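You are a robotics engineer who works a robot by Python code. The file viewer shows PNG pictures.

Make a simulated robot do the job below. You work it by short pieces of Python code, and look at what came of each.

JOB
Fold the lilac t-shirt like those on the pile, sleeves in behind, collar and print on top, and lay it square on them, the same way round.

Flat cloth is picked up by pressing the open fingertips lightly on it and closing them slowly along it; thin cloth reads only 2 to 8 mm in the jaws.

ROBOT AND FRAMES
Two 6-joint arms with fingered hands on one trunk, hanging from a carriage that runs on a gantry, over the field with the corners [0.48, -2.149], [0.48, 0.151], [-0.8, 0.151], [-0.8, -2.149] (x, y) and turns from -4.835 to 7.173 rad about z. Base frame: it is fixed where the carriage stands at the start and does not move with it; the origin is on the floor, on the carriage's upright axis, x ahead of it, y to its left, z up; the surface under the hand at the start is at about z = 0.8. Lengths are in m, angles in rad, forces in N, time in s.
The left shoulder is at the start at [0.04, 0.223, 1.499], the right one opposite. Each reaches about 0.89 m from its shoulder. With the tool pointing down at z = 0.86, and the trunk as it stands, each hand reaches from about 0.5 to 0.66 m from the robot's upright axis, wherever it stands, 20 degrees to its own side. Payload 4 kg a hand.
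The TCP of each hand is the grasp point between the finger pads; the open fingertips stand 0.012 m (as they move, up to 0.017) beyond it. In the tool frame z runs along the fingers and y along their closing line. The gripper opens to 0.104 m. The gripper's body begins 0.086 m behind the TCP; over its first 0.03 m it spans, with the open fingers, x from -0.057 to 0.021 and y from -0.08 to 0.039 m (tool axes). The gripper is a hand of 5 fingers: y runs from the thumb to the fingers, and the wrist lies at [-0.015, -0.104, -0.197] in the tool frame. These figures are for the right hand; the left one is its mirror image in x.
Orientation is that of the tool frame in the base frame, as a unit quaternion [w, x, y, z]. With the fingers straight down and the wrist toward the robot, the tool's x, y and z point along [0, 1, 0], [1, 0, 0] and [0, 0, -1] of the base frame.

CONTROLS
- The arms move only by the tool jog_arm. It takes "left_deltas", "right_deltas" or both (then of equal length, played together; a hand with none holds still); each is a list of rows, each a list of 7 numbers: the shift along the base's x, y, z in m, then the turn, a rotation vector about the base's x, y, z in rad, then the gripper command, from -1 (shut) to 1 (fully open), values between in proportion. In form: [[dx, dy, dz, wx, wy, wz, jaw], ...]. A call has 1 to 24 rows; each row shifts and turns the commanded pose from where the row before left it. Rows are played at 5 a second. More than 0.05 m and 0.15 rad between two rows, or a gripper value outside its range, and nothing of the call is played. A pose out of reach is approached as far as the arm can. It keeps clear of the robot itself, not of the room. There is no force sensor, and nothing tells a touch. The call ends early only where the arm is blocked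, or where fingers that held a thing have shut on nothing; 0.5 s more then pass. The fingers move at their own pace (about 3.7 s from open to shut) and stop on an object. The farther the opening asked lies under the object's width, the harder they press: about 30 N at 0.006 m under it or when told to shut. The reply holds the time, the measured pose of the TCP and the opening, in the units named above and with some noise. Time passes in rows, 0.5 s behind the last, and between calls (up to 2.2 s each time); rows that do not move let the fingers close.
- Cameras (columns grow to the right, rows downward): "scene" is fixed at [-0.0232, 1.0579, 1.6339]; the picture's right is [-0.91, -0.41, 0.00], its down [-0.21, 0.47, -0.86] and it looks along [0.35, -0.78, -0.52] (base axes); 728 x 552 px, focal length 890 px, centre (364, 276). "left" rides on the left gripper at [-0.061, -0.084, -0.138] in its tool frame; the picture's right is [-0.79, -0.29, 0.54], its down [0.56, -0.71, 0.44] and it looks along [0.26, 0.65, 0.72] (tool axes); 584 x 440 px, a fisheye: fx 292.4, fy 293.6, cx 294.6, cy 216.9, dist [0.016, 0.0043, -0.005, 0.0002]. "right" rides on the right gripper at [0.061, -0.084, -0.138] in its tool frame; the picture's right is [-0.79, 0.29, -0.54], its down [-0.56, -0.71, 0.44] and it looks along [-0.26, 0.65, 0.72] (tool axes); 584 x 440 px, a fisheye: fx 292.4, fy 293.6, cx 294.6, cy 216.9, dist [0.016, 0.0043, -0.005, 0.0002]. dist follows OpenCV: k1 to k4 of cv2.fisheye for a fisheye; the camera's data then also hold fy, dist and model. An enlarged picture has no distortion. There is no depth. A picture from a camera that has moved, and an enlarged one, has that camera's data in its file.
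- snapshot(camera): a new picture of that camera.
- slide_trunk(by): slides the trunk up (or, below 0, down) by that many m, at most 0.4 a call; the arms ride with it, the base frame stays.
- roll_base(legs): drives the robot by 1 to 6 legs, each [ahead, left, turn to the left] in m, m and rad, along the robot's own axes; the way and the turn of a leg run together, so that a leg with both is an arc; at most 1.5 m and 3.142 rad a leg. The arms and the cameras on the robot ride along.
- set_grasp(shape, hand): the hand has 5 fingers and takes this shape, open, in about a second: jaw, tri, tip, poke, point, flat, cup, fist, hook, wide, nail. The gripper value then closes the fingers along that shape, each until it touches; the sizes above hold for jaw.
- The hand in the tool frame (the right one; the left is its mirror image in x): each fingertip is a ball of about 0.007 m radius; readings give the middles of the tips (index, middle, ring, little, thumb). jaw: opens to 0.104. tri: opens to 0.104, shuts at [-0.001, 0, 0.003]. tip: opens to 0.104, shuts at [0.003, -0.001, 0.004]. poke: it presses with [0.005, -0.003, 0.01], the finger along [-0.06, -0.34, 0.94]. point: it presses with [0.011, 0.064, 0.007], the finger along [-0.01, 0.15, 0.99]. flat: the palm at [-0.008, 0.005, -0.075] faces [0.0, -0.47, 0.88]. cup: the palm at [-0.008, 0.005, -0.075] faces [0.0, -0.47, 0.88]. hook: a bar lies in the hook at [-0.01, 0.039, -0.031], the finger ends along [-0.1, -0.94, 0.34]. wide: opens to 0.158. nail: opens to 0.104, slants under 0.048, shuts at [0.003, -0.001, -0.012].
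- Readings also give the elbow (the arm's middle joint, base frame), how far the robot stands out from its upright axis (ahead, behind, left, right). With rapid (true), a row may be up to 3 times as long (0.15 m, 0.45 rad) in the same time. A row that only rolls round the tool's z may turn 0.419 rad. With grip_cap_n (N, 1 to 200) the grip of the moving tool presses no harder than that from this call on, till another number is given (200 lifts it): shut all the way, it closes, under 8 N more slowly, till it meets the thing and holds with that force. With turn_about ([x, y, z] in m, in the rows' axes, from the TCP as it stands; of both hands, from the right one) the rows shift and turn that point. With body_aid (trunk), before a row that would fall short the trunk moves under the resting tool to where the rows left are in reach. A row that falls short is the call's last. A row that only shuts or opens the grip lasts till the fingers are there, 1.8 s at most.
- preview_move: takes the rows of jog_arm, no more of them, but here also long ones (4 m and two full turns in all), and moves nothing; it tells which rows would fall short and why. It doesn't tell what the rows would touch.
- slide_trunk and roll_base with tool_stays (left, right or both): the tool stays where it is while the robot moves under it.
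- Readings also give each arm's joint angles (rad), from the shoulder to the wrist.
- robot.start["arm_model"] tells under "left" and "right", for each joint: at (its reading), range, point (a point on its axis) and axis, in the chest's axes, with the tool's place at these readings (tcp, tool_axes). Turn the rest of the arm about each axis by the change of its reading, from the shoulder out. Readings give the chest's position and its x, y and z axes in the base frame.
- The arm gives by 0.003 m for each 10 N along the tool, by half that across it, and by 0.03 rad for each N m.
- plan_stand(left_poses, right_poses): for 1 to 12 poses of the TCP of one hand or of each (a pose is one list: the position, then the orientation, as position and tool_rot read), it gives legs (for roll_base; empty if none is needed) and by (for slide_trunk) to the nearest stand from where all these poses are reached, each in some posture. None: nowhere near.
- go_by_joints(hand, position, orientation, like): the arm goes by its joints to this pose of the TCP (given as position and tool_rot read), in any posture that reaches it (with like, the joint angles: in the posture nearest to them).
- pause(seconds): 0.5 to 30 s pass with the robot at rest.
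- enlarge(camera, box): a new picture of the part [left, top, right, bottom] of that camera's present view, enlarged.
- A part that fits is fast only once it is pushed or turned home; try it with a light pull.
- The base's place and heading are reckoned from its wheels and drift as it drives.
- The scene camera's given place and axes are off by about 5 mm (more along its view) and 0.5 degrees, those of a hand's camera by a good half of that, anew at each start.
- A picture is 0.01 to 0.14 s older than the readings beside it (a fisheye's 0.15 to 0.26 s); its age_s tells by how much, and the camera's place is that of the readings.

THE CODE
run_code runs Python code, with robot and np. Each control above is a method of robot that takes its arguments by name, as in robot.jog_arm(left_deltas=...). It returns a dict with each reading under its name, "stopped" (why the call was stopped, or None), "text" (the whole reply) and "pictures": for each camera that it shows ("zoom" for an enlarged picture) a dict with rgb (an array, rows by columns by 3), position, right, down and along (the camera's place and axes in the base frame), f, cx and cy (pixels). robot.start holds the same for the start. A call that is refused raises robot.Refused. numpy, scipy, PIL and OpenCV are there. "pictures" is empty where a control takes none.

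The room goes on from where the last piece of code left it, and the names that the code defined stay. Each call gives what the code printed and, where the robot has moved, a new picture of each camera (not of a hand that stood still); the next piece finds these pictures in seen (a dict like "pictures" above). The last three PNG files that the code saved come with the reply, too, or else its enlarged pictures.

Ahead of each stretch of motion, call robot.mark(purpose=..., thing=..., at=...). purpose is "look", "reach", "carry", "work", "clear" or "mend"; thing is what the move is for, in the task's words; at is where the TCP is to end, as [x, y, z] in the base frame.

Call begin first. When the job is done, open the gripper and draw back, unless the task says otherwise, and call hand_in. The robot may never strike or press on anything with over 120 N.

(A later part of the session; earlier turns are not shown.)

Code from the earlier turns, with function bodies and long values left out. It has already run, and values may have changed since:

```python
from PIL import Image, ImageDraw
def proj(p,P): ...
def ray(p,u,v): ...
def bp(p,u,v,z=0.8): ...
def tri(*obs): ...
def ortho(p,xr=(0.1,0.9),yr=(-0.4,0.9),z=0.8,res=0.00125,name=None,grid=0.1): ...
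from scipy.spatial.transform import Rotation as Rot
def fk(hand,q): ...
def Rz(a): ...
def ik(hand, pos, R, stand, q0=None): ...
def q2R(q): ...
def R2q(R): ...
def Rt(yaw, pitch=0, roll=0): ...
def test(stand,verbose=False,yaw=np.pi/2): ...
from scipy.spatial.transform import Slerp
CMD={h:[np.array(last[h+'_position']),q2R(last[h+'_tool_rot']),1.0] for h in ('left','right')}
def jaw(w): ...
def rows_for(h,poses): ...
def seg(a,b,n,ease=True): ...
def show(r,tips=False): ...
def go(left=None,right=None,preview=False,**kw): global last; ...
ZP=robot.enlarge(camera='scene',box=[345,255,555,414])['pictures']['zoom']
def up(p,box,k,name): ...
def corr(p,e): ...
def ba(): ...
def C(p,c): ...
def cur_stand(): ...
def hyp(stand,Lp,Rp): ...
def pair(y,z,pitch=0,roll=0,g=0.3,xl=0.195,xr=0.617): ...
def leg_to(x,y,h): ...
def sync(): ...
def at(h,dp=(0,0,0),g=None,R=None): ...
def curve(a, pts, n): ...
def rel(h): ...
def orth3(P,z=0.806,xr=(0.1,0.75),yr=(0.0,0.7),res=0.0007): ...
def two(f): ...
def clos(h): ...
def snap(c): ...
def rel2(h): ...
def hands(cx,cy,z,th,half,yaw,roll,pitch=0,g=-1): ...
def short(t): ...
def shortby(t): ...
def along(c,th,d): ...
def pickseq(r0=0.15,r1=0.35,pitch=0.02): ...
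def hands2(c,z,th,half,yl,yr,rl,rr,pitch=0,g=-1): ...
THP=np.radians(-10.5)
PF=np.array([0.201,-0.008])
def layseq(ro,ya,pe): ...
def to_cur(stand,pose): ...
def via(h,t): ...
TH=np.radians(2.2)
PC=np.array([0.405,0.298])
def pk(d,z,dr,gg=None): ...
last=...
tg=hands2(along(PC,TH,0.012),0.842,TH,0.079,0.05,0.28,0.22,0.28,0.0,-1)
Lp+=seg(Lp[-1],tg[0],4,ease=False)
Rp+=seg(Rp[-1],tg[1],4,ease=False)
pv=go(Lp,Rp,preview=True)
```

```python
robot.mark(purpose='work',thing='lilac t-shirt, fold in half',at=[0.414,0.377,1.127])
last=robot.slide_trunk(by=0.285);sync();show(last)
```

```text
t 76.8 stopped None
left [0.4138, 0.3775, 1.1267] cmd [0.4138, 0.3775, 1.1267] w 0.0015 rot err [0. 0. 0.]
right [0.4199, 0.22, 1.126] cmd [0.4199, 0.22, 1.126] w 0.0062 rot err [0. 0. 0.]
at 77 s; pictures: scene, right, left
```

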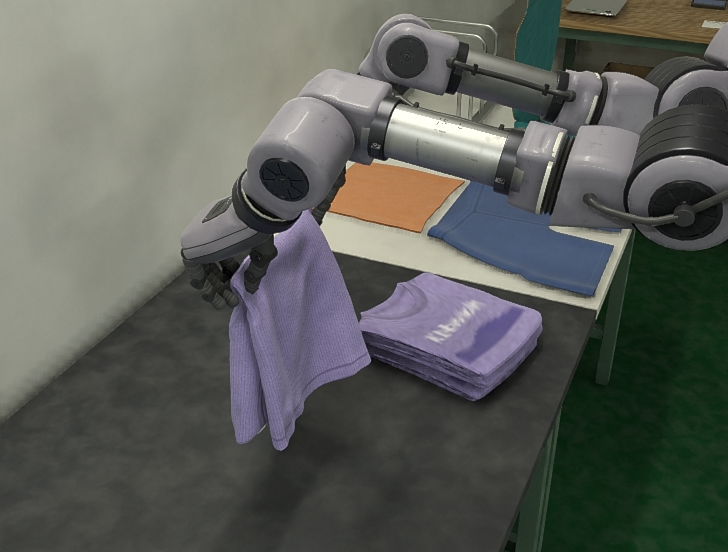

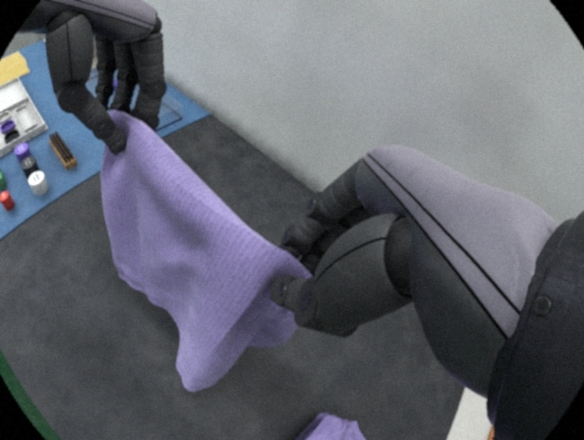

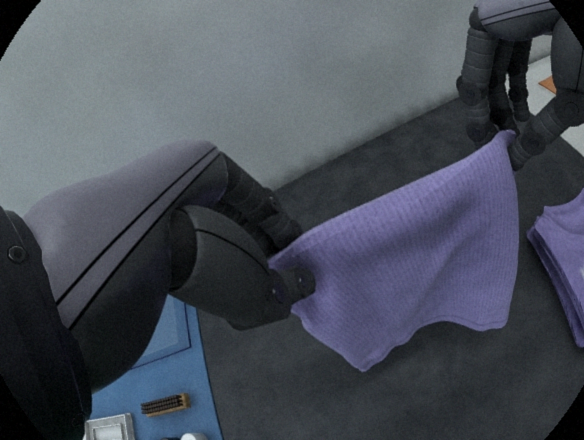

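```python
P10=dict(seen)
ZA=robot.enlarge(camera='scene',box=[160,200,440,470])['pictures']['zoom']
ZB=robot.enlarge(camera='right',box=[80,100,330,410])['pictures']['zoom']
ZC=robot.enlarge(camera='left',box=[260,120,540,390])['pictures']['zoom']
s_,l_,r_=[C(P10[c],c) for c in ('scene','left','right')]
print('hem right corner',tri((s_,369,362),(l_,505,327),(r_,192,391)))
print('hem left corner',tri((s_,281,450),(l_,364,371),(r_,120,275)))
for y in (0.37,0.39,0.41):
    d=ray(s_,240,443);o=s_['position'];print(o+d*(y-o[1])/d[1])
```

```text
hem right corner (array([0.34 , 0.225, 0.942]), [array([1.7, 0.6]), array([-0.4, -3.2]), array([-1.9, -0.4])])
hem left corner (array([0.378, 0.389, 0.917]), [array([2.7, 0.1]), array([-2.3, -1. ]), array([0.6, 0. ])])
[0.451 0.37  0.885]
[0.438 0.39  0.906]
[0.424 0.41  0.928]
at 77 s; pictures: 354_zoom.png, 355_zoom.png, 356_zoom.png
```

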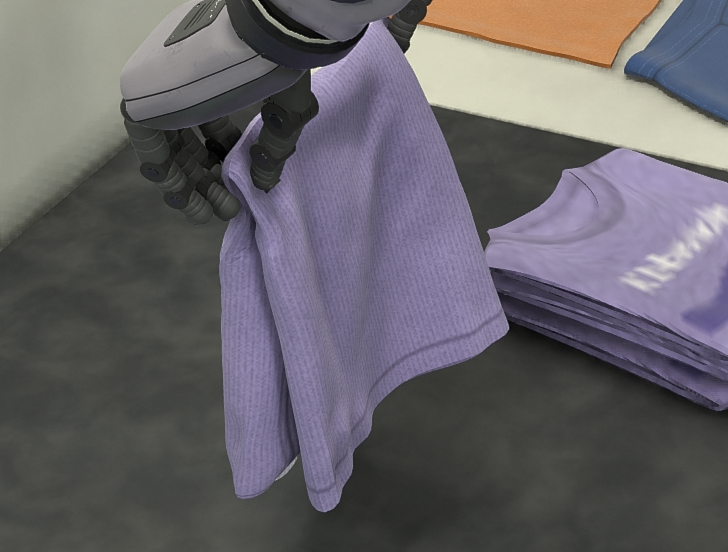

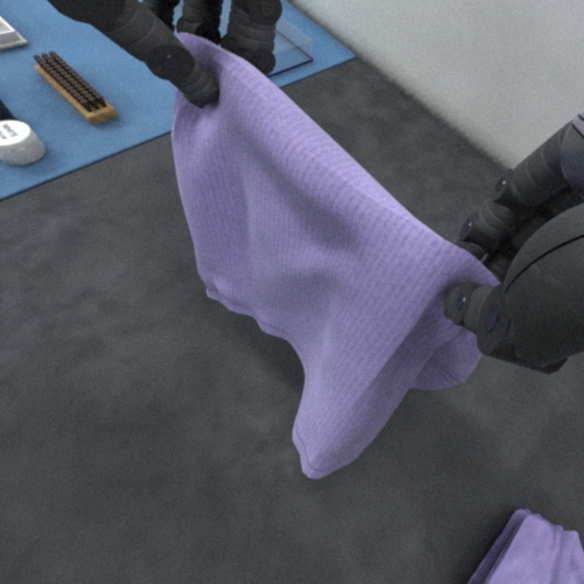

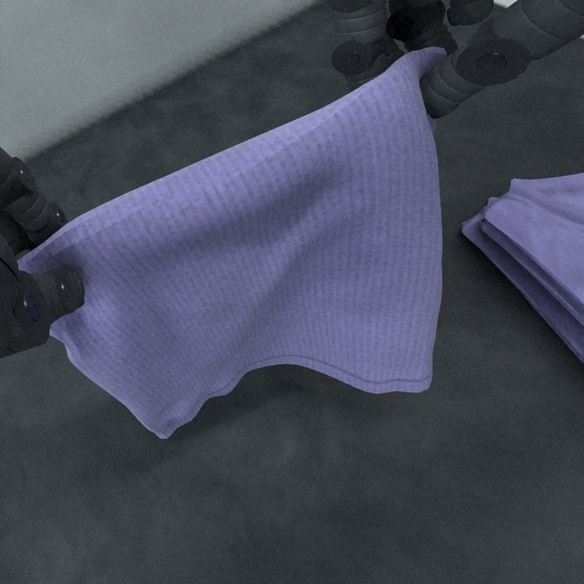

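```python
zb=C(ZB,'right');print(r_['position'],l_['position'])
for n,uv in {'corner':(313,476),'c2':(352,455),'c3':(410,391),'sh1':(465,382),'sh2':(480,358),'hemmid':(303,385),'hem2':(290,342),'hemL':(207,294)}.items():
    print(n,[bp(zb,*uv,z).round(3).tolist() for z in (0.90,0.93,0.96)])
ZD=robot.enlarge(camera='right',box=[160,270,320,410])['pictures']['zoom']
im=ZD['rgb'].astype(float);Image.fromarray(np.clip((im-60)*1.7,0,255).astype(np.uint8)).save('za.png')
ZE=robot.enlarge(camera='scene',box=[210,340,350,460])['pictures']['zoom']
im=ZE['rgb'].astype(float);Image.fromarray(np.clip((im-40)*1.5,0,255).astype(np.uint8)).save('zb.png')
ortho(r_,xr=(0.25,0.55),yr=(0.12,0.47),z=0.925,res=0.0005,name='s.png',grid=0.05)
```

```text
[0.334 0.211 1.276] [0.33  0.35  1.273]
corner [[0.342, 0.226, 0.9], [0.341, 0.225, 0.93], [0.34, 0.224, 0.96]]
c2 [[0.368, 0.213, 0.9], [0.365, 0.213, 0.93], [0.362, 0.213, 0.96]]
c3 [[0.431, 0.209, 0.9], [0.423, 0.209, 0.93], [0.415, 0.209, 0.96]]
sh1 [[0.469, 0.174, 0.9], [0.458, 0.177, 0.93], [0.448, 0.18, 0.96]]
sh2 [[0.496, 0.175, 0.9], [0.483, 0.178, 0.93], [0.47, 0.181, 0.96]]
hemmid [[0.378, 0.28, 0.9], [0.375, 0.275, 0.93], [0.371, 0.269, 0.96]]
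hem2 [[0.394, 0.315, 0.9], [0.389, 0.307, 0.93], [0.385, 0.299, 0.96]]
hemL [[0.377, 0.397, 0.9], [0.373, 0.383, 0.93], [0.37, 0.368, 0.96]]
at 77 s; pictures: za.png, zb.png, s.png
```

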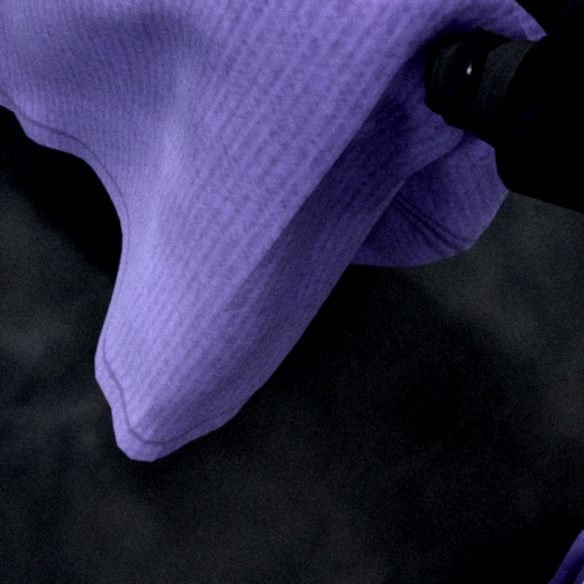

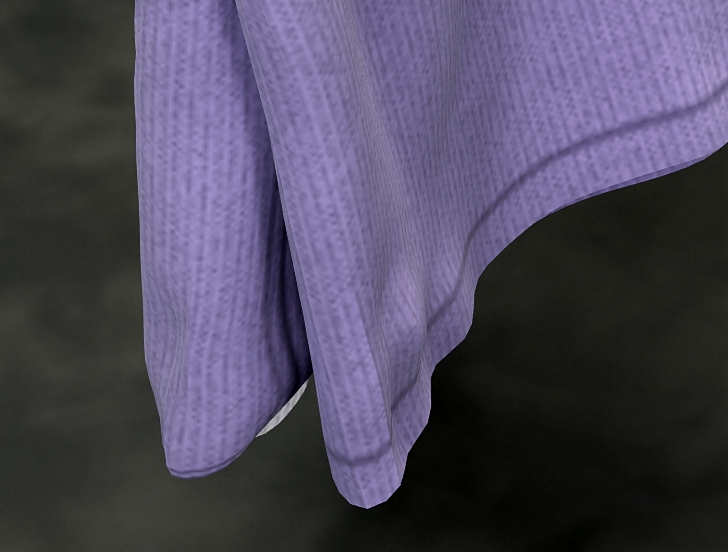

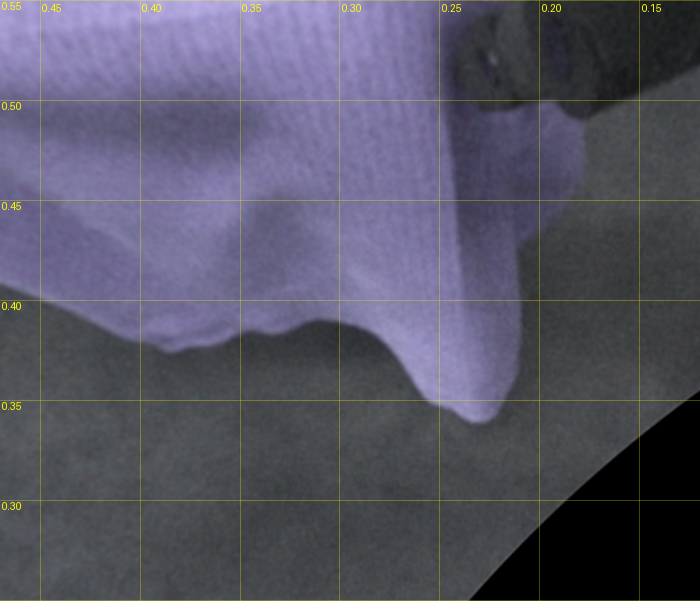

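```python
HALF=0.079;zc=cur_stand()[3]
def lay2(d0,ro,ya,pe):
    W=[(d0,1.10,0,.3,.15),(d0-0.02,1.06,0,.38,.15),(0.235,1.025,0,ro*.85,ya*.8),(0.15,0.965,pe*.5,ro,ya),(0.07,0.905,pe*.8,ro,ya),(0.028,0.882,pe,ro,ya),(0.012,0.885,pe*.5,ro,ya)]
    return [hands(*along(PF,THP,d),z,THP,HALF,y_,r_,p) for d,z,p,r_,y_ in W]
for back,d0 in ((0.42,0.30),(0.40,0.32),(0.38,0.34)):
    for ro,ya,pe in ((0.45,0.2,0.15),(0.45,0.3,0.2),(0.55,0.15,0.2),(0.55,0.3,0.2),(0.65,0.15,0.2)):
        c=along(PF,THP,-back);st=(c[0],c[1],THP,zc)
        S=lay2(d0,ro,ya,pe)
        print(back,d0,ro,ya,pe,shortby(hyp(st,[s[0] for s in S],[s[1] for s in S])))
```

```text
0.42 0.3 0.45 0.2 0.15 ok
0.42 0.3 0.45 0.3 0.2 ok
0.42 0.3 0.55 0.15 0.2 ok
0.42 0.3 0.55 0.3 0.2 ok
0.42 0.3 0.65 0.15 0.2 ok
0.4 0.32 0.45 0.2 0.15 ok
0.4 0.32 0.45 0.3 0.2 ok
0.4 0.32 0.55 0.15 0.2 ok
0.4 0.32 0.55 0.3 0.2 ok
0.4 0.32 0.65 0.15 0.2 ok
0.38 0.34 0.45 0.2 0.15 {'l': ('4, 5, 6, 7', "e robot's body", 0.055), 'r': ('4, 5, 6, 7', "e robot's body", 0.066)}
0.38 0.34 0.45 0.3 0.2 ok
0.38 0.34 0.55 0.15 0.2 ok
0.38 0.34 0.55 0.3 0.2 ok
0.38 0.34 0.65 0.15 0.2 ok
at 77 s; pictures: scene
```

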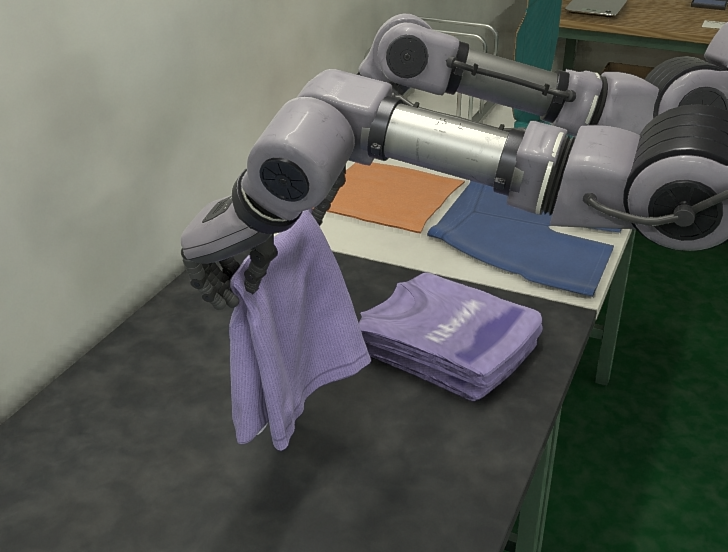

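```python
c=along(PF,THP,-0.388);leg=leg_to(c[0],c[1],THP);print(c,leg)
robot.mark(purpose='carry',thing='lilac t-shirt, to the pile',at=[*map(float,along(PF,THP,0.315)),1.126])
last=robot.roll_base(legs=[leg]);sync();print(last['text'])
```

```text
[-0.181  0.063] [0.08470254001239032, -0.0847664270438088, -0.4172595714594046]
time_s: 78.9
left_position: [0.5339, 0.0052, 1.1269]
left_tool_rot: [0.059, 0.835, 0.538, -0.093]
left_width: 0.0015
left_shape: jaw
left_fingertips: [[-0.0076, 0.0135, 0.0057], [0.0104, 0.0111, 0.0059], [0.0266, 0.0018, 0.0003], [0.0437, 0.0039, -0.0119], [-0.0009, -0.0044, 0.0017]]
left_joint angles: [0.853, -0.234, 0.0, 0.85, 0.108, -1.089, -0.065]
left_elbow: [0.15, 0.151, 1.317]
right_position: [0.4763, -0.1419, 1.1261]
right_tool_rot: [-0.093, 0.732, 0.668, 0.1]
right_width: 0.0059
right_shape: jaw
right_fingertips: [[0.0064, 0.012, 0.0032], [-0.0098, 0.0128, 0.0056], [-0.0253, 0.0057, 0.0011], [-0.0443, 0.0069, -0.0125], [-0.0004, -0.0051, 0.0003]]
right_joint angles: [0.684, -0.243, 0.0, 1.138, 0.031, -1.178, 0.094]
right_elbow: [0.062, -0.122, 1.275]
trunk travel left (down, up): [-0.687, 0.113]
robot x, y, heading: [-0.1826, 0.0689, -0.178]
stands out: [0.77, 0.09, 0.29, 0.29]
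chest position: [-0.1834, 0.065, 1.5145]
chest axes: [[0.9841, -0.1778, 0.0], [0.1778, 0.9841, -0.0001], [0.0001, 0.0001, 1.0]]
at 79 s; pictures: scene, right, left
```

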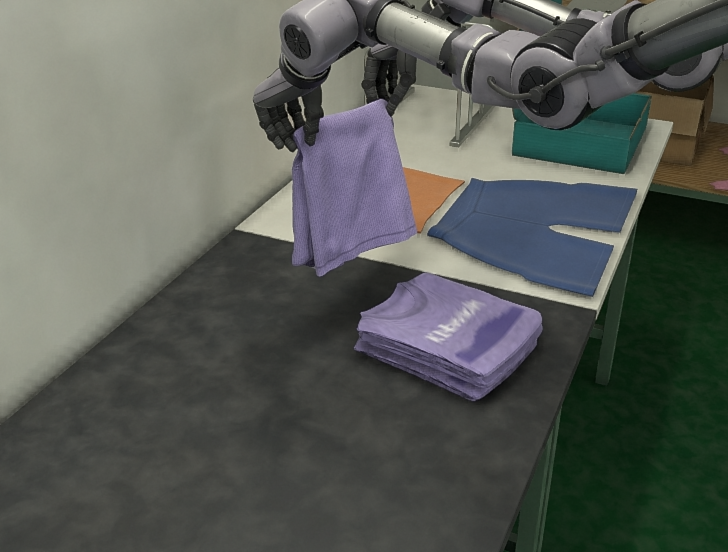

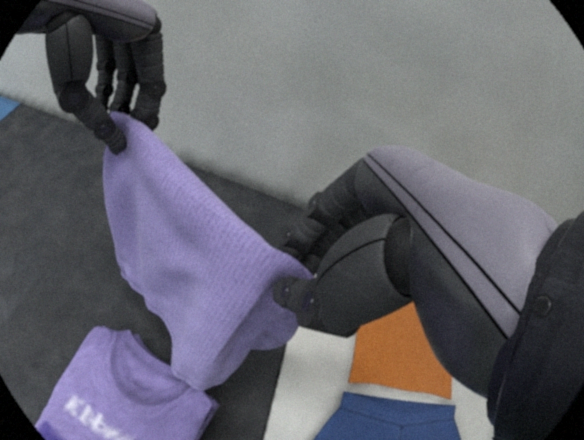

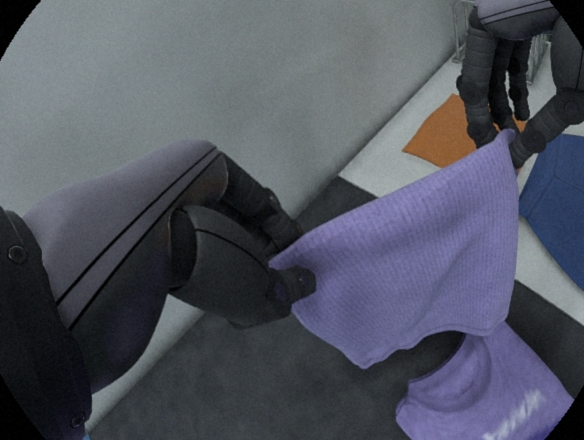

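```python
P11={c:snap(c) for c in ('scene','left','right')}
ZA=robot.enlarge(camera='right',box=[30,300,230,440])['pictures']['zoom']
ZB=robot.enlarge(camera='left',box=[385,300,584,440])['pictures']['zoom']
ortho(C(ZA,'right'),xr=(0.15,0.55),yr=(-0.25,0.15),z=0.852,res=0.0005,name='b.png',grid=0.05)
ortho(C(ZB,'left'),xr=(0.15,0.55),yr=(-0.25,0.15),z=0.852,res=0.0005,name='a.png',grid=0.05)
ZE=robot.enlarge(camera='scene',box=[240,80,440,290])['pictures']['zoom'];Image.fromarray(ZE['rgb']).save('za.png')
```

```text
at 81 s; pictures: b.png, a.png, za.png
```

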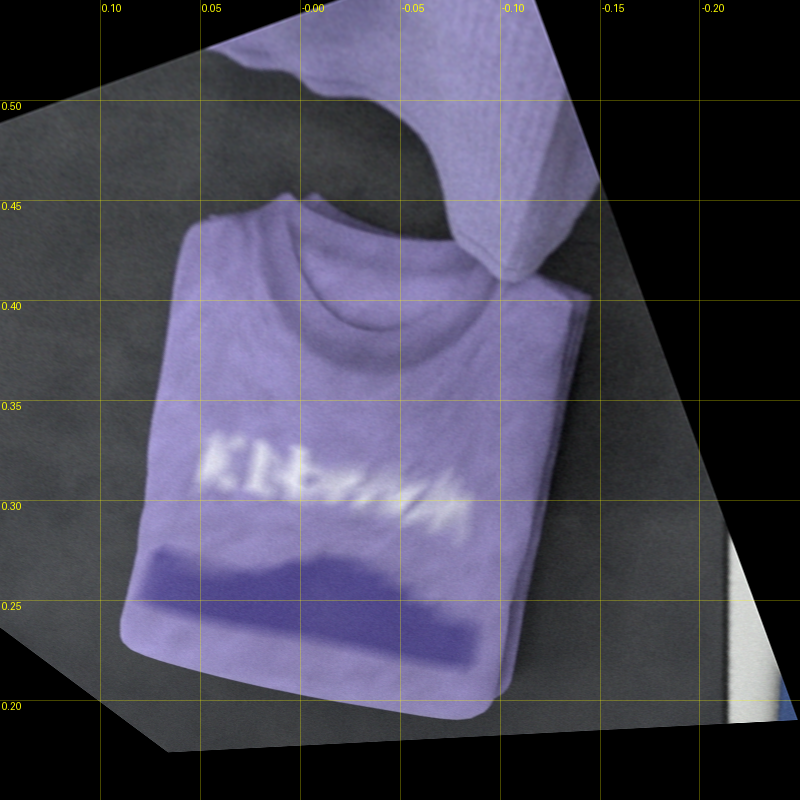

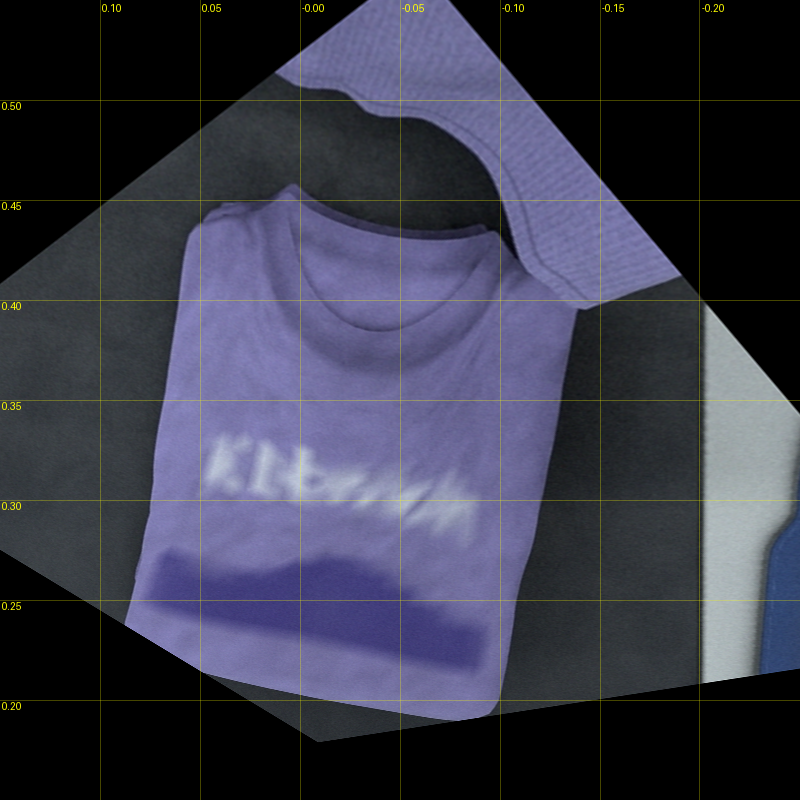

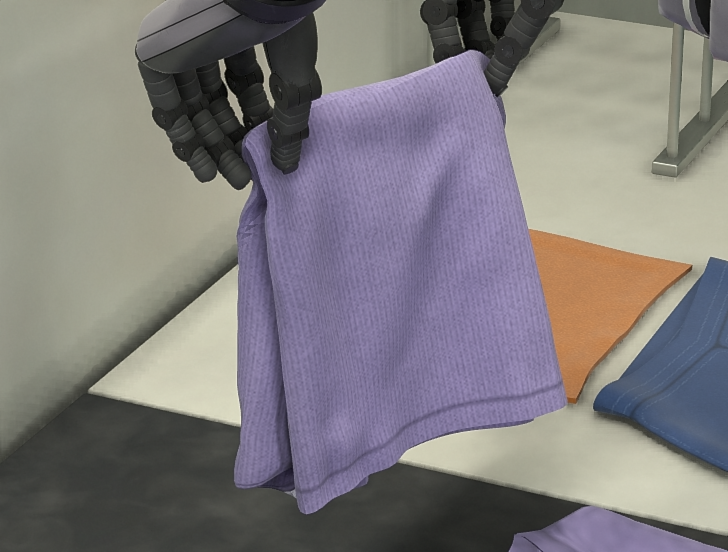

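```python
def px_from_ortho(p,x,y,z): return proj(p,np.array([x,y,z]))
za,zb,zp=C(ZA,'right'),C(ZB,'left'),C(ZP,'scene')
for n,(a,b,c) in {'bandNL':((0.2505,0.083),(0.2505,0.081),(0.257,0.066)),'bandNR':((0.2155,-0.087),(0.214,-0.09),(0.221,-0.107)),'collar':((0.385,-0.04),(0.385,-0.041),(0.386,-0.046))}.items():
    print(n,tri((za,*px_from_ortho(za,*a,.852)),(zb,*px_from_ortho(zb,*b,.852)),(zp,*px_from_ortho(zp,*c,.852)))[0])
THP=np.radians(-10.4);PF=np.array([0.206,-0.003])
def lp(d,z,p,ro,ya,gg=-1,half=None): return hands(*along(PF,THP,d),z,THP,HALF if half is None else half,ya,ro,p,gg)
W=[lp(0.322,1.10,0,.30,.16),lp(0.312,1.062,0,.38,.16),lp(0.235,1.030,0,.45,.17),lp(0.15,0.972,0.1,.52,.2)]
W2=[lp(0.07,0.915,0.16,.52,.2),lp(0.028,0.890,0.2,.52,.2),lp(0.012,0.893,0.1,.52,.2)]
print(shortby(hyp(cur_stand(),[w[0] for w in W+W2],[w[1] for w in W+W2])))
def curve2(K,n):
    # both hands on one time base
    from scipy.interpolate import PchipInterpolator
    M=np.array([(np.array(a[0])+np.array(b[0]))/2 for a,b in K])
    d=np.r_[0,np.cumsum(np.linalg.norm(np.diff(M,axis=0),axis=1)+0.01)];d/=d[-1];out=[]
    for j in (0,1):
        f=PchipInterpolator(d,np.array([k[j][0] for k in K]));sl=Slerp(d,Rot.from_matrix(np.stack([k[j][1] for k in K])));o=[]
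        for i in range(1,n+1):
            s=i/n;s=min(1,0.6*s+0.4*(0.5-0.5*np.cos(np.pi*s)))
            o.append([f(s),sl(s).as_matrix(),float(np.interp(s,d,[k[j][2] for k in K]))])
        out.append(o)
    return out
Lp,Rp=curve2([(CMD['left'],CMD['right'])]+W,22)
pv=go(Lp,Rp,preview=True)
if 'fall short' not in pv['text']:
    robot.mark(purpose='carry',thing='lilac t-shirt, onto the pile',at=list(map(float,W2[1][0][0])))
    r=go(Lp,Rp);show(r)
    ZE=robot.enlarge(camera='scene',box=[320,190,560,410])['pictures']['zoom']
```

```text
bandNL [0.254 0.079 0.862]
bandNR [ 0.219 -0.088  0.863]
collar [ 0.385 -0.041  0.855]
ok
every row is in reach
left fingertips at the last pose, as now bent (base frame): [[0.377, 0.035, 0.972], [0.381, 0.049, 0.963], [0.379, 0.068, 0.96], [0.389, 0.087, 0.962], [0.363, 0.048, 0.971]]
right fingertips at the last pose, as now bent (base frame): [[0.351, -0.099, 0.973], [0.353, -0.114, 0.964], [0.347, -0.13, 0.959], [0.348, -0.153, 0.962], [0.333, -0.108, 0.97]]
t 85.5 stopped None
left [0.368, 0.0471, 0.9725] cmd [0.3678, 0.0476, 0.972] w 0.0003 rot err [-0.005 -0.001  0.002]
right [0.3391, -0.1083, 0.9722] cmd [0.3393, -0.1078, 0.972] w 0.0031 rot err [ 0.001 -0.002 -0.001]
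at 85 s; pictures: scene, right, left, 386_zoom.png
```

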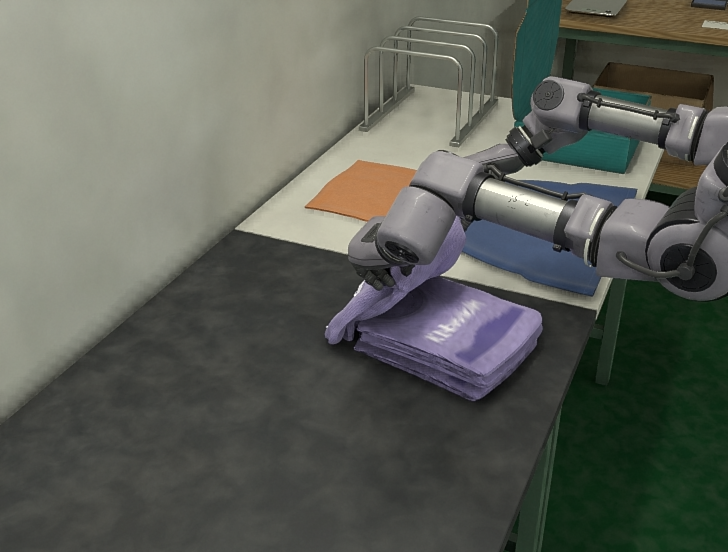

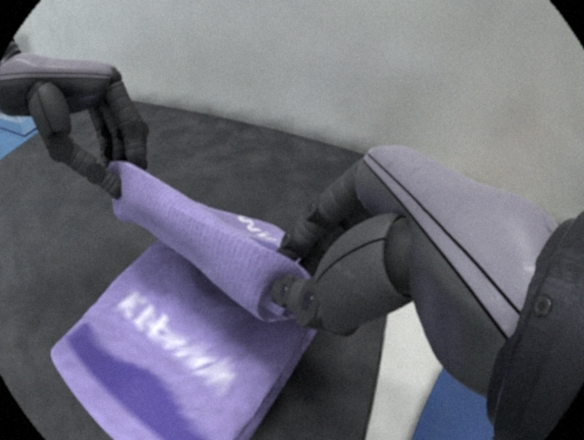

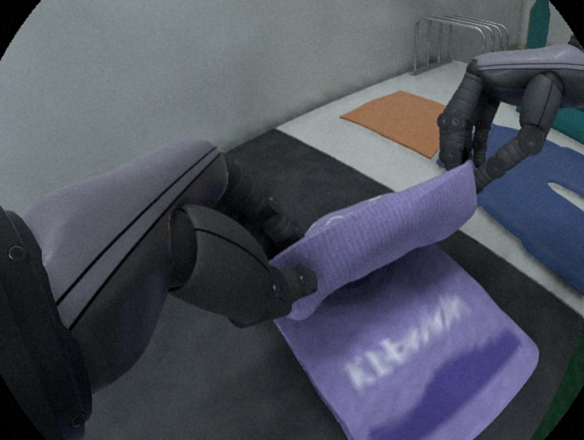

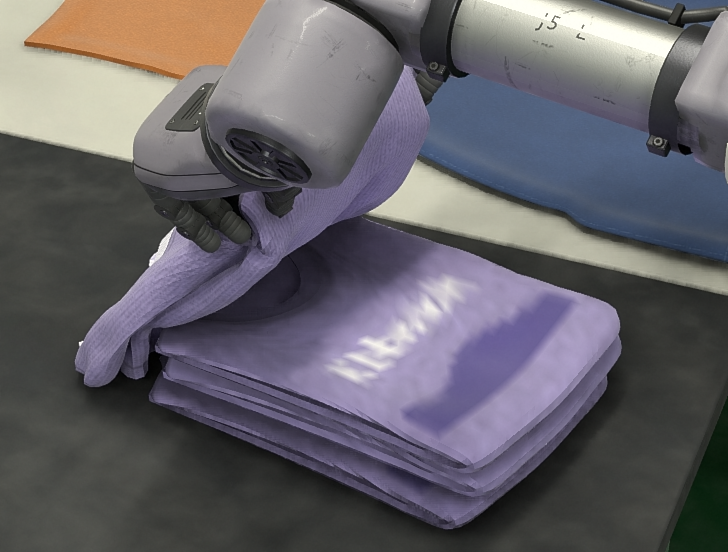

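```python
W2=[lp(0.075,0.918,0.18,.52,.2),lp(0.028,0.891,0.25,.52,.2)]
Lp,Rp=curve2([(CMD['left'],CMD['right'])]+W2,12)
pv=go(Lp,Rp,preview=True)
if 'fall short' not in pv['text']:
    r=go(Lp,Rp);show(r)
    ZE=robot.enlarge(camera='scene',box=[330,220,570,410])['pictures']['zoom']
```

```text
every row is in reach
left fingertips at the last pose, as now bent (base frame): [[0.256, 0.057, 0.893], [0.261, 0.071, 0.884], [0.26, 0.09, 0.88], [0.269, 0.109, 0.883], [0.243, 0.069, 0.89]]
right fingertips at the last pose, as now bent (base frame): [[0.23, -0.078, 0.892], [0.234, -0.092, 0.886], [0.228, -0.108, 0.88], [0.227, -0.13, 0.883], [0.214, -0.086, 0.887]]
t 90.7 stopped None
left [0.2479, 0.069, 0.8915] cmd [0.2478, 0.0696, 0.891] w 0.0003 rot err [0.002 0.001 0.   ]
right [0.2193, -0.086, 0.8913] cmd [0.2193, -0.0858, 0.891] w 0.0028 rot err [-0.002  0.002 -0.003]
at 91 s; pictures: scene, right, left, 390_zoom.png
```

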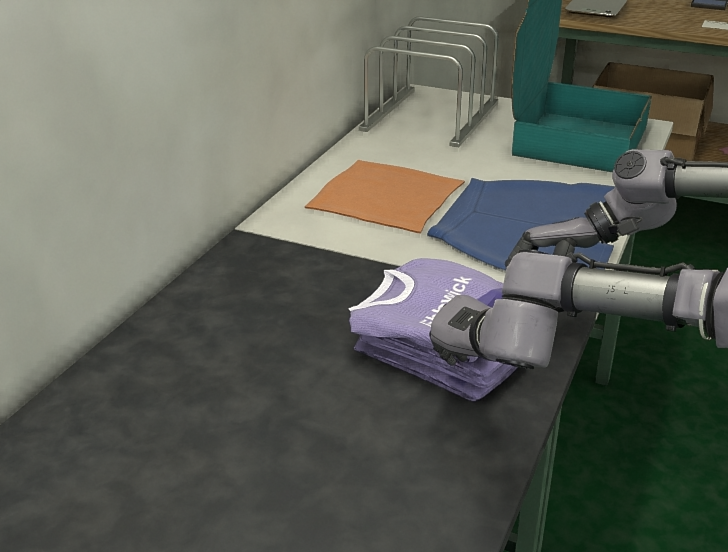

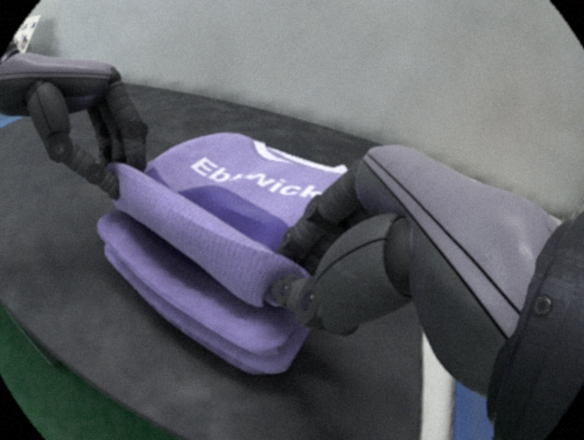

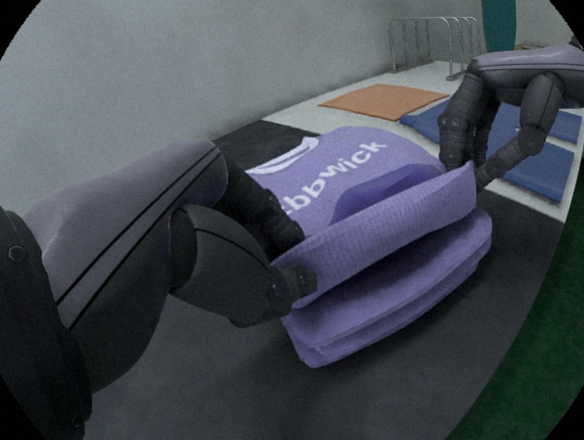

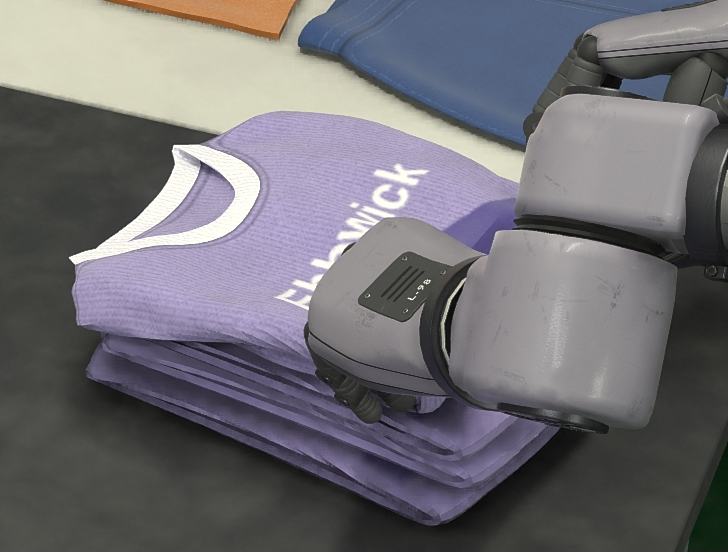

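```python
P12=dict(seen)
ZA=robot.enlarge(camera='right',box=[130,100,360,300])['pictures']['zoom']
ZB=robot.enlarge(camera='left',box=[230,100,500,300])['pictures']['zoom']
ZE=robot.enlarge(camera='scene',box=[335,245,495,366])['pictures']['zoom']
```

```text
at 91 s; pictures: 392_zoom.png, 393_zoom.png, 394_zoom.png
```

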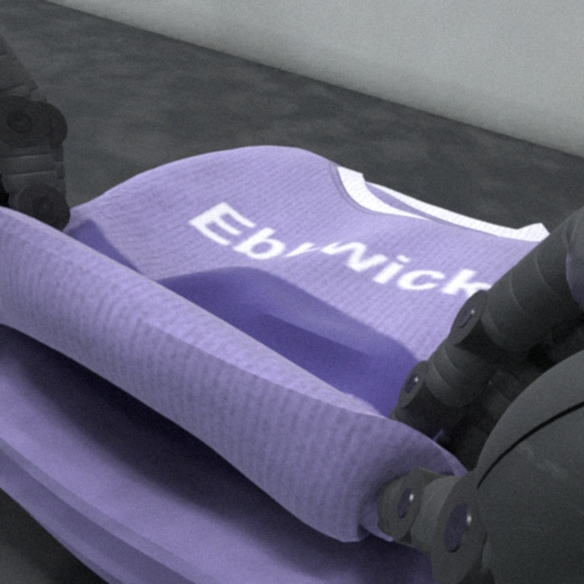

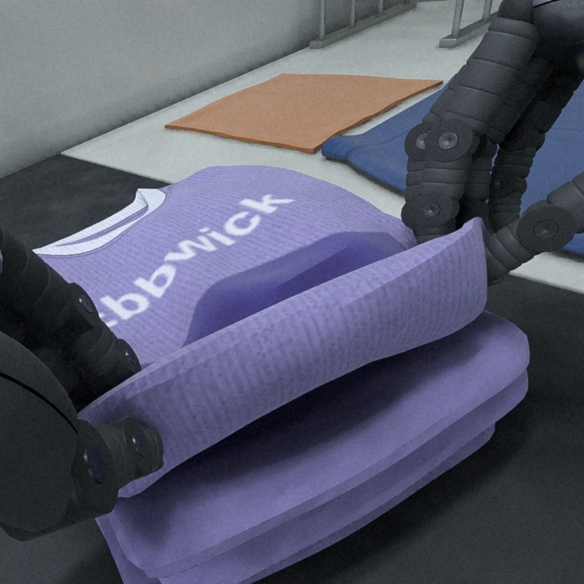

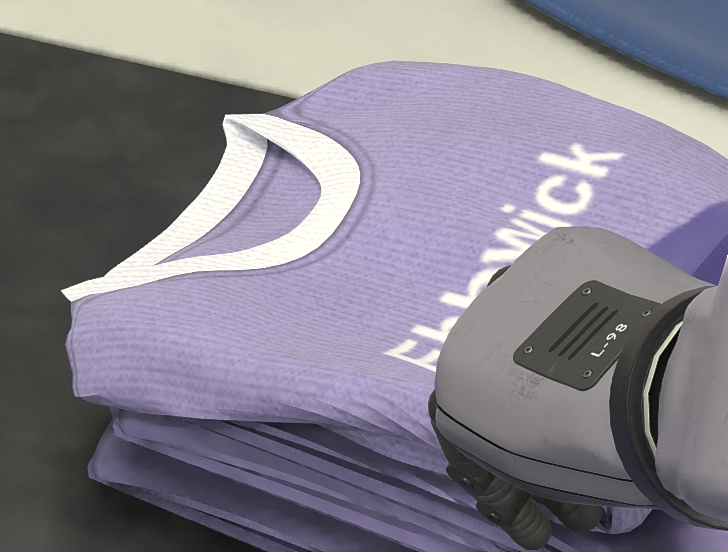

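```python
za,zb,ze=C(ZA,'right'),C(ZB,'left'),C(ZE,'scene')
def pile_xy(X): 
    v=np.array(X[:2])-PF;return np.array([v@[np.cos(THP),np.sin(THP)],v@[-np.sin(THP),np.cos(THP)],X[2]]).round(3)
for n,o in {'collarR':[(za,541,223),(zb,138,189),(ze,226,115)],'k_end':[(zb,294,199),(ze,626,154)],'E_top':[(za,222,203),(ze,386,354)],'collar_front':[(zb,118,234),(ze,330,232),(za,375,212)]}.items():
    X_,res=tri(*o);print(n,X_,pile_xy(X_),res)
for n,uv,zs in (('collarL',(62,291),(.865,.875,.885)),('shoulderL',(75,396),(.855,.86,.87)),('shoulderR',(385,62),(.865,.875,.885)),('edgeR',(600,95),(.875,.885,.895))):
    print(n,[pile_xy(bp(ze,*uv,z)).tolist() for z in zs])
for n,X_ in (('pile collar L',(0.454,0.006,.853)),('pile collar R',(0.434,-0.0985,.853)),('pile FL',(0.44,0.055,.85)),('pile FR',(0.40,-0.137,.85))): print(n,pile_xy(X_))
```

```text
collarR [ 0.458 -0.098  0.87 ] [ 0.265 -0.048  0.87 ] [array([ 1. , -2.9]), array([1.5, 0.1]), array([-1. ,  4.4])]
k_end [ 0.304 -0.084  0.901] [ 0.111 -0.062  0.901] [array([ 0.9, -2.3]), array([-1. ,  3.3])]
E_top [0.343 0.039 0.884] [0.127 0.065 0.884] [array([ 1.7, -2.4]), array([1.8, 3.7])]
collar_front [ 0.384 -0.022  0.884] [0.179 0.013 0.884] [array([-4.2,  3.8]), array([8.3, 4.6]), array([ 7., -5.])]
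collarL [[0.253, 0.07, 0.865], [0.244, 0.083, 0.875], [0.235, 0.095, 0.885]]
shoulderL [[0.222, 0.107, 0.855], [0.218, 0.113, 0.86], [0.21, 0.124, 0.87]]
shoulderR [[0.243, -0.123, 0.865], [0.234, -0.108, 0.875], [0.225, -0.093, 0.885]]
edgeR [[0.157, -0.132, 0.875], [0.15, -0.117, 0.885], [0.142, -0.102, 0.895]]
pile collar L [0.242 0.054 0.853]
pile collar R [ 0.241 -0.053  0.853]
pile FL [0.22  0.099 0.85 ]
pile FR [ 0.215 -0.097  0.85 ]
at 91 s; pictures: none, as the robot has not moved
```

```python
PF0=PF.copy();PF=PF0+(-0.002)*np.array([-np.sin(THP),np.cos(THP)])
go_=jaw(0.062)
seq=[lp(0.025,0.890,0.26,.52,.2),lp(0.021,0.888,0.28,.52,.2),lp(0.019,0.887,0.30,.52,.2)]
for d,z,p in [(0.018,0.887,.30),(0.016,0.887,.29),(0.014,0.888,.28),(0.011,0.888,.27),(0.008,0.889,.26),(0.005,0.890,.25),(0.002,0.891,.24),(0.0,0.892,.23),(-0.002,0.894,.22)]:
    seq.append(lp(d,z,p,.52,.2,go_))
for d,z,p,hf in [(-0.003,0.899,.2,.083),(-0.003,0.909,.18,.092),(-0.002,0.925,.15,.108),(0.002,0.946,.12,.13),(0.008,0.97,.08,.155),(0.015,0.994,.05,.18),(0.022,1.012,.02,.20),(0.026,1.022,0,.212)]:
    seq.append(lp(d,z,p,.52-(hf-.08)*1.2,.2,go_ if hf<.1 else 1,hf))
Lp,Rp=[s[0] for s in seq],[s[1] for s in seq]
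pv=go(Lp,Rp,preview=True)
if 'fall short' not in pv['text']:
    robot.mark(purpose='carry',thing='lilac t-shirt, onto the pile',at=list(map(float,Lp[2][0])))
    r=go(Lp[:3],Rp[:3]);show(r)
    robot.mark(purpose='clear',thing='lilac t-shirt',at=list(map(float,Lp[-1][0])))
    r=go(Lp[3:],Rp[3:]);show(r)
    ZE=robot.enlarge(camera='scene',box=[330,230,570,412])['pictures']['zoom']
```

```text
every row is in reach
left fingertips at the last pose, as now bent (base frame): [[0.278, 0.186, 1.02], [0.281, 0.202, 1.013], [0.279, 0.221, 1.013], [0.289, 0.24, 1.018], [0.264, 0.198, 1.022]]
right fingertips at the last pose, as now bent (base frame): [[0.203, -0.211, 1.02], [0.206, -0.226, 1.014], [0.197, -0.242, 1.012], [0.198, -0.264, 1.018], [0.187, -0.219, 1.021]]
t 92.4 stopped None
left [0.2394, 0.0692, 0.8872] cmd [0.2386, 0.0693, 0.887] w 0.0003 rot err [ 0.    -0.005  0.002]
right [0.2107, -0.0864, 0.8873] cmd [0.2101, -0.0861, 0.887] w 0.0025 rot err [0.001 0.004 0.001]
t 96.3 stopped None
left [0.2692, 0.1983, 1.0221] cmd [0.2695, 0.1989, 1.022] w 0.1023 rot err [-0.001 -0.005  0.004]
right [0.1928, -0.2182, 1.0225] cmd [0.1929, -0.2182, 1.022] w 0.0977 rot err [-0.005 -0.001 -0.003]
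at 96 s; pictures: scene, right, left, 398_zoom.png
```

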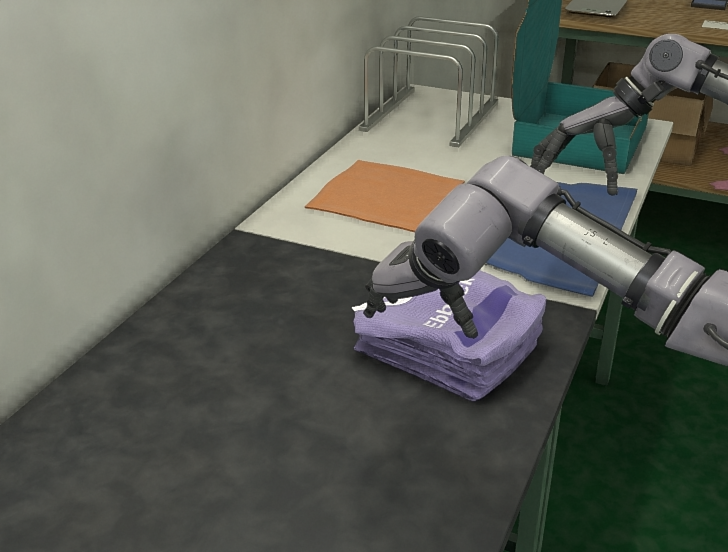

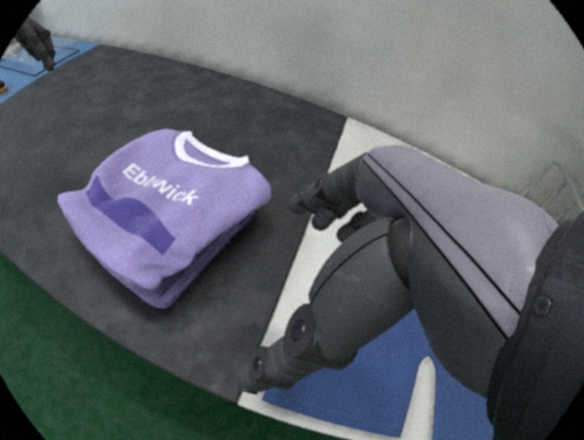

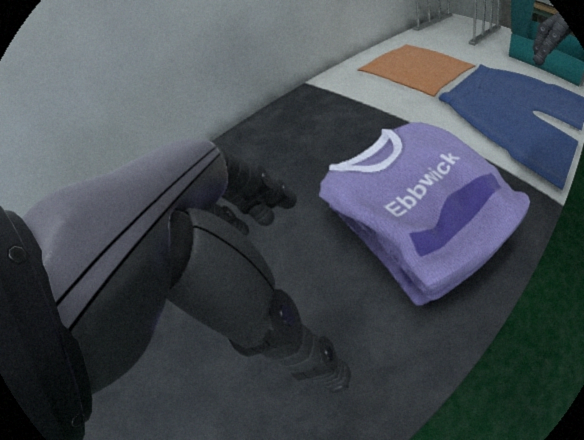

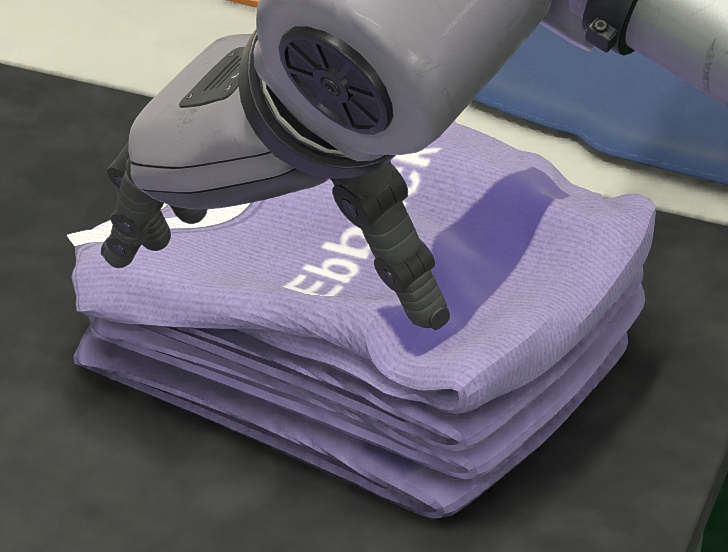

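```python
ZA=robot.enlarge(camera='right',box=[50,115,280,320])['pictures']['zoom'];Image.fromarray(ZA['rgb']).save('za.png')
ZB=robot.enlarge(camera='left',box=[310,110,540,315])['pictures']['zoom'];Image.fromarray(ZB['rgb']).save('zb.png')
za,zb=C(ZA,'right'),C(ZB,'left')
def with_pile(p):
    I=ortho(p,xr=(0.15,0.52),yr=(-0.2,0.15),z=0.875,res=0.0007,grid=0.05);D=ImageDraw.Draw(I)
    pts=[(0.44,0.055),(0.454,0.006),(0.434,-0.0985),(0.40,-0.137),(0.193,-0.099),(0.228,0.09),(0.44,0.055)]
    D.line([((0.15-y)/0.0007,(0.52-x)/0.0007) for x,y in pts],fill=(255,0,0));return I
a,b=with_pile(zb),with_pile(za);I=Image.new('RGB',(a.width*2,a.height));I.paste(a,(0,0));I.paste(b,(a.width,0));I.save('s.png')
```

```text
at 99 s; pictures: za.png, zb.png, s.png
```

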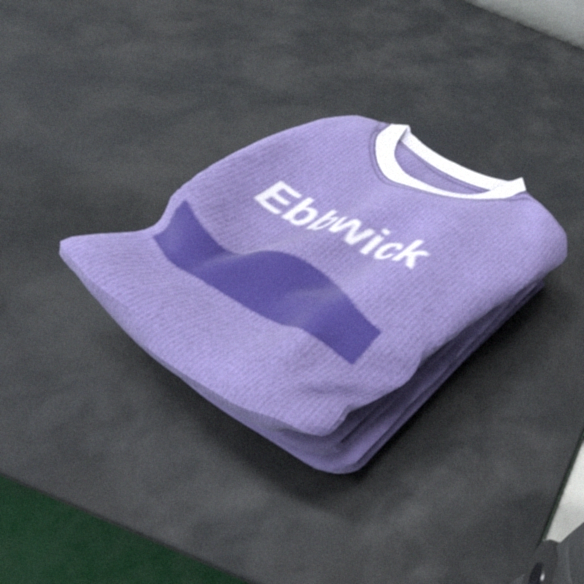

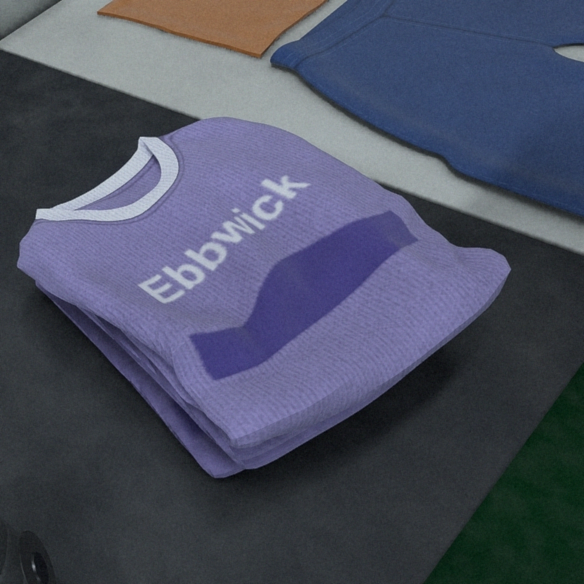

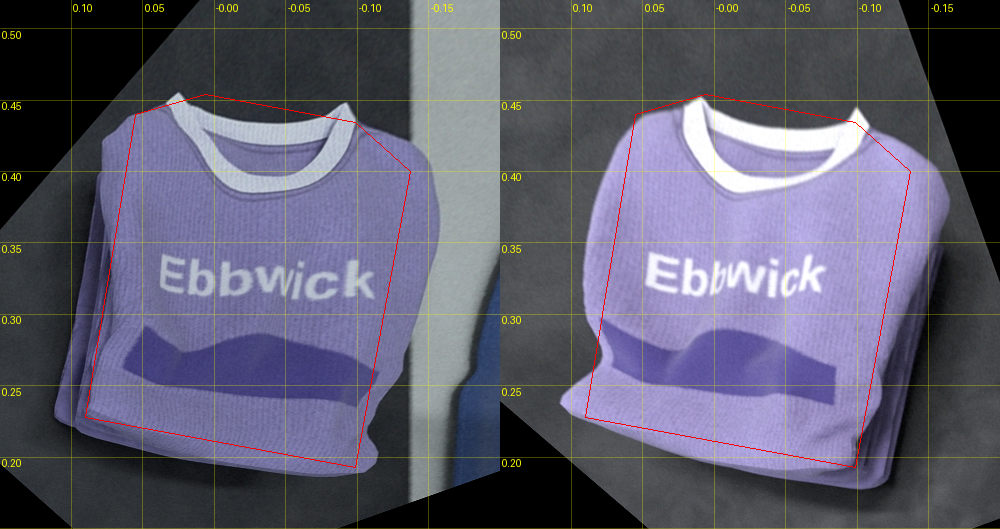

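```python
PF=PF0
for n,o in {'collarR':[(za,523,177),(zb,141,137)],'collarL':[(za,408,125),(zb,37,209)],'k_end':[(za,420,271),(zb,310,186)],'E_top':[(za,281,183),(zb,137,286)],'bandNL':[(za,153,236),(zb,214,381)],'bandFL':[(za,184,199),(zb,189,335)],'bandNR':[(za,353,364),(zb,418,239)],'bandFR':[(za,382,332),(zb,391,210)],'cornerNL':[(za,61,242),(zb,232,441)],'w':[(za,342,241),(zb,228,240)]}.items():
    X_,res=tri(*o);print(n,pile_xy(X_),res)
a=robot.enlarge(camera='right',box=[150,160,280,315])
b=robot.enlarge(camera='left',box=[315,165,445,310])
c=robot.enlarge(camera='scene',box=[345,280,555,410])
```

```text
collarR [ 0.259 -0.049  0.869] [array([-0.1, -0. ]), array([ 0.1, -0. ])]
collarL [0.251 0.067 0.864] [array([-0.1, -0.1]), array([0.1, 0. ])]
k_end [ 0.111 -0.067  0.894] [array([-0.6,  0.8]), array([-0.4, -0.7])]
E_top [0.123 0.067 0.879] [array([ 0.3, -0.6]), array([0.5, 0.6])]
bandNL [0.042 0.079 0.88 ] [array([-0.4,  0.3]), array([-0.2, -0.3])]
bandFL [0.066 0.077 0.896] [array([-0. , -0.1]), array([0.1, 0.1])]
bandNR [ 0.042 -0.079  0.885] [array([ 0.8, -1. ]), array([1. , 0.8])]
bandFR [ 0.064 -0.081  0.894] [array([ 0.6, -0.8]), array([0.8, 0.7])]
cornerNL [0.008 0.101 0.887] [array([-0.2,  0.1]), array([-0. , -0.1])]
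w [ 0.112 -0.003  0.881] [array([ 2.9, -4.3]), array([3.3, 4.2])]
at 101 s; pictures: 402_zoom.png, 403_zoom.png, 404_zoom.png
```

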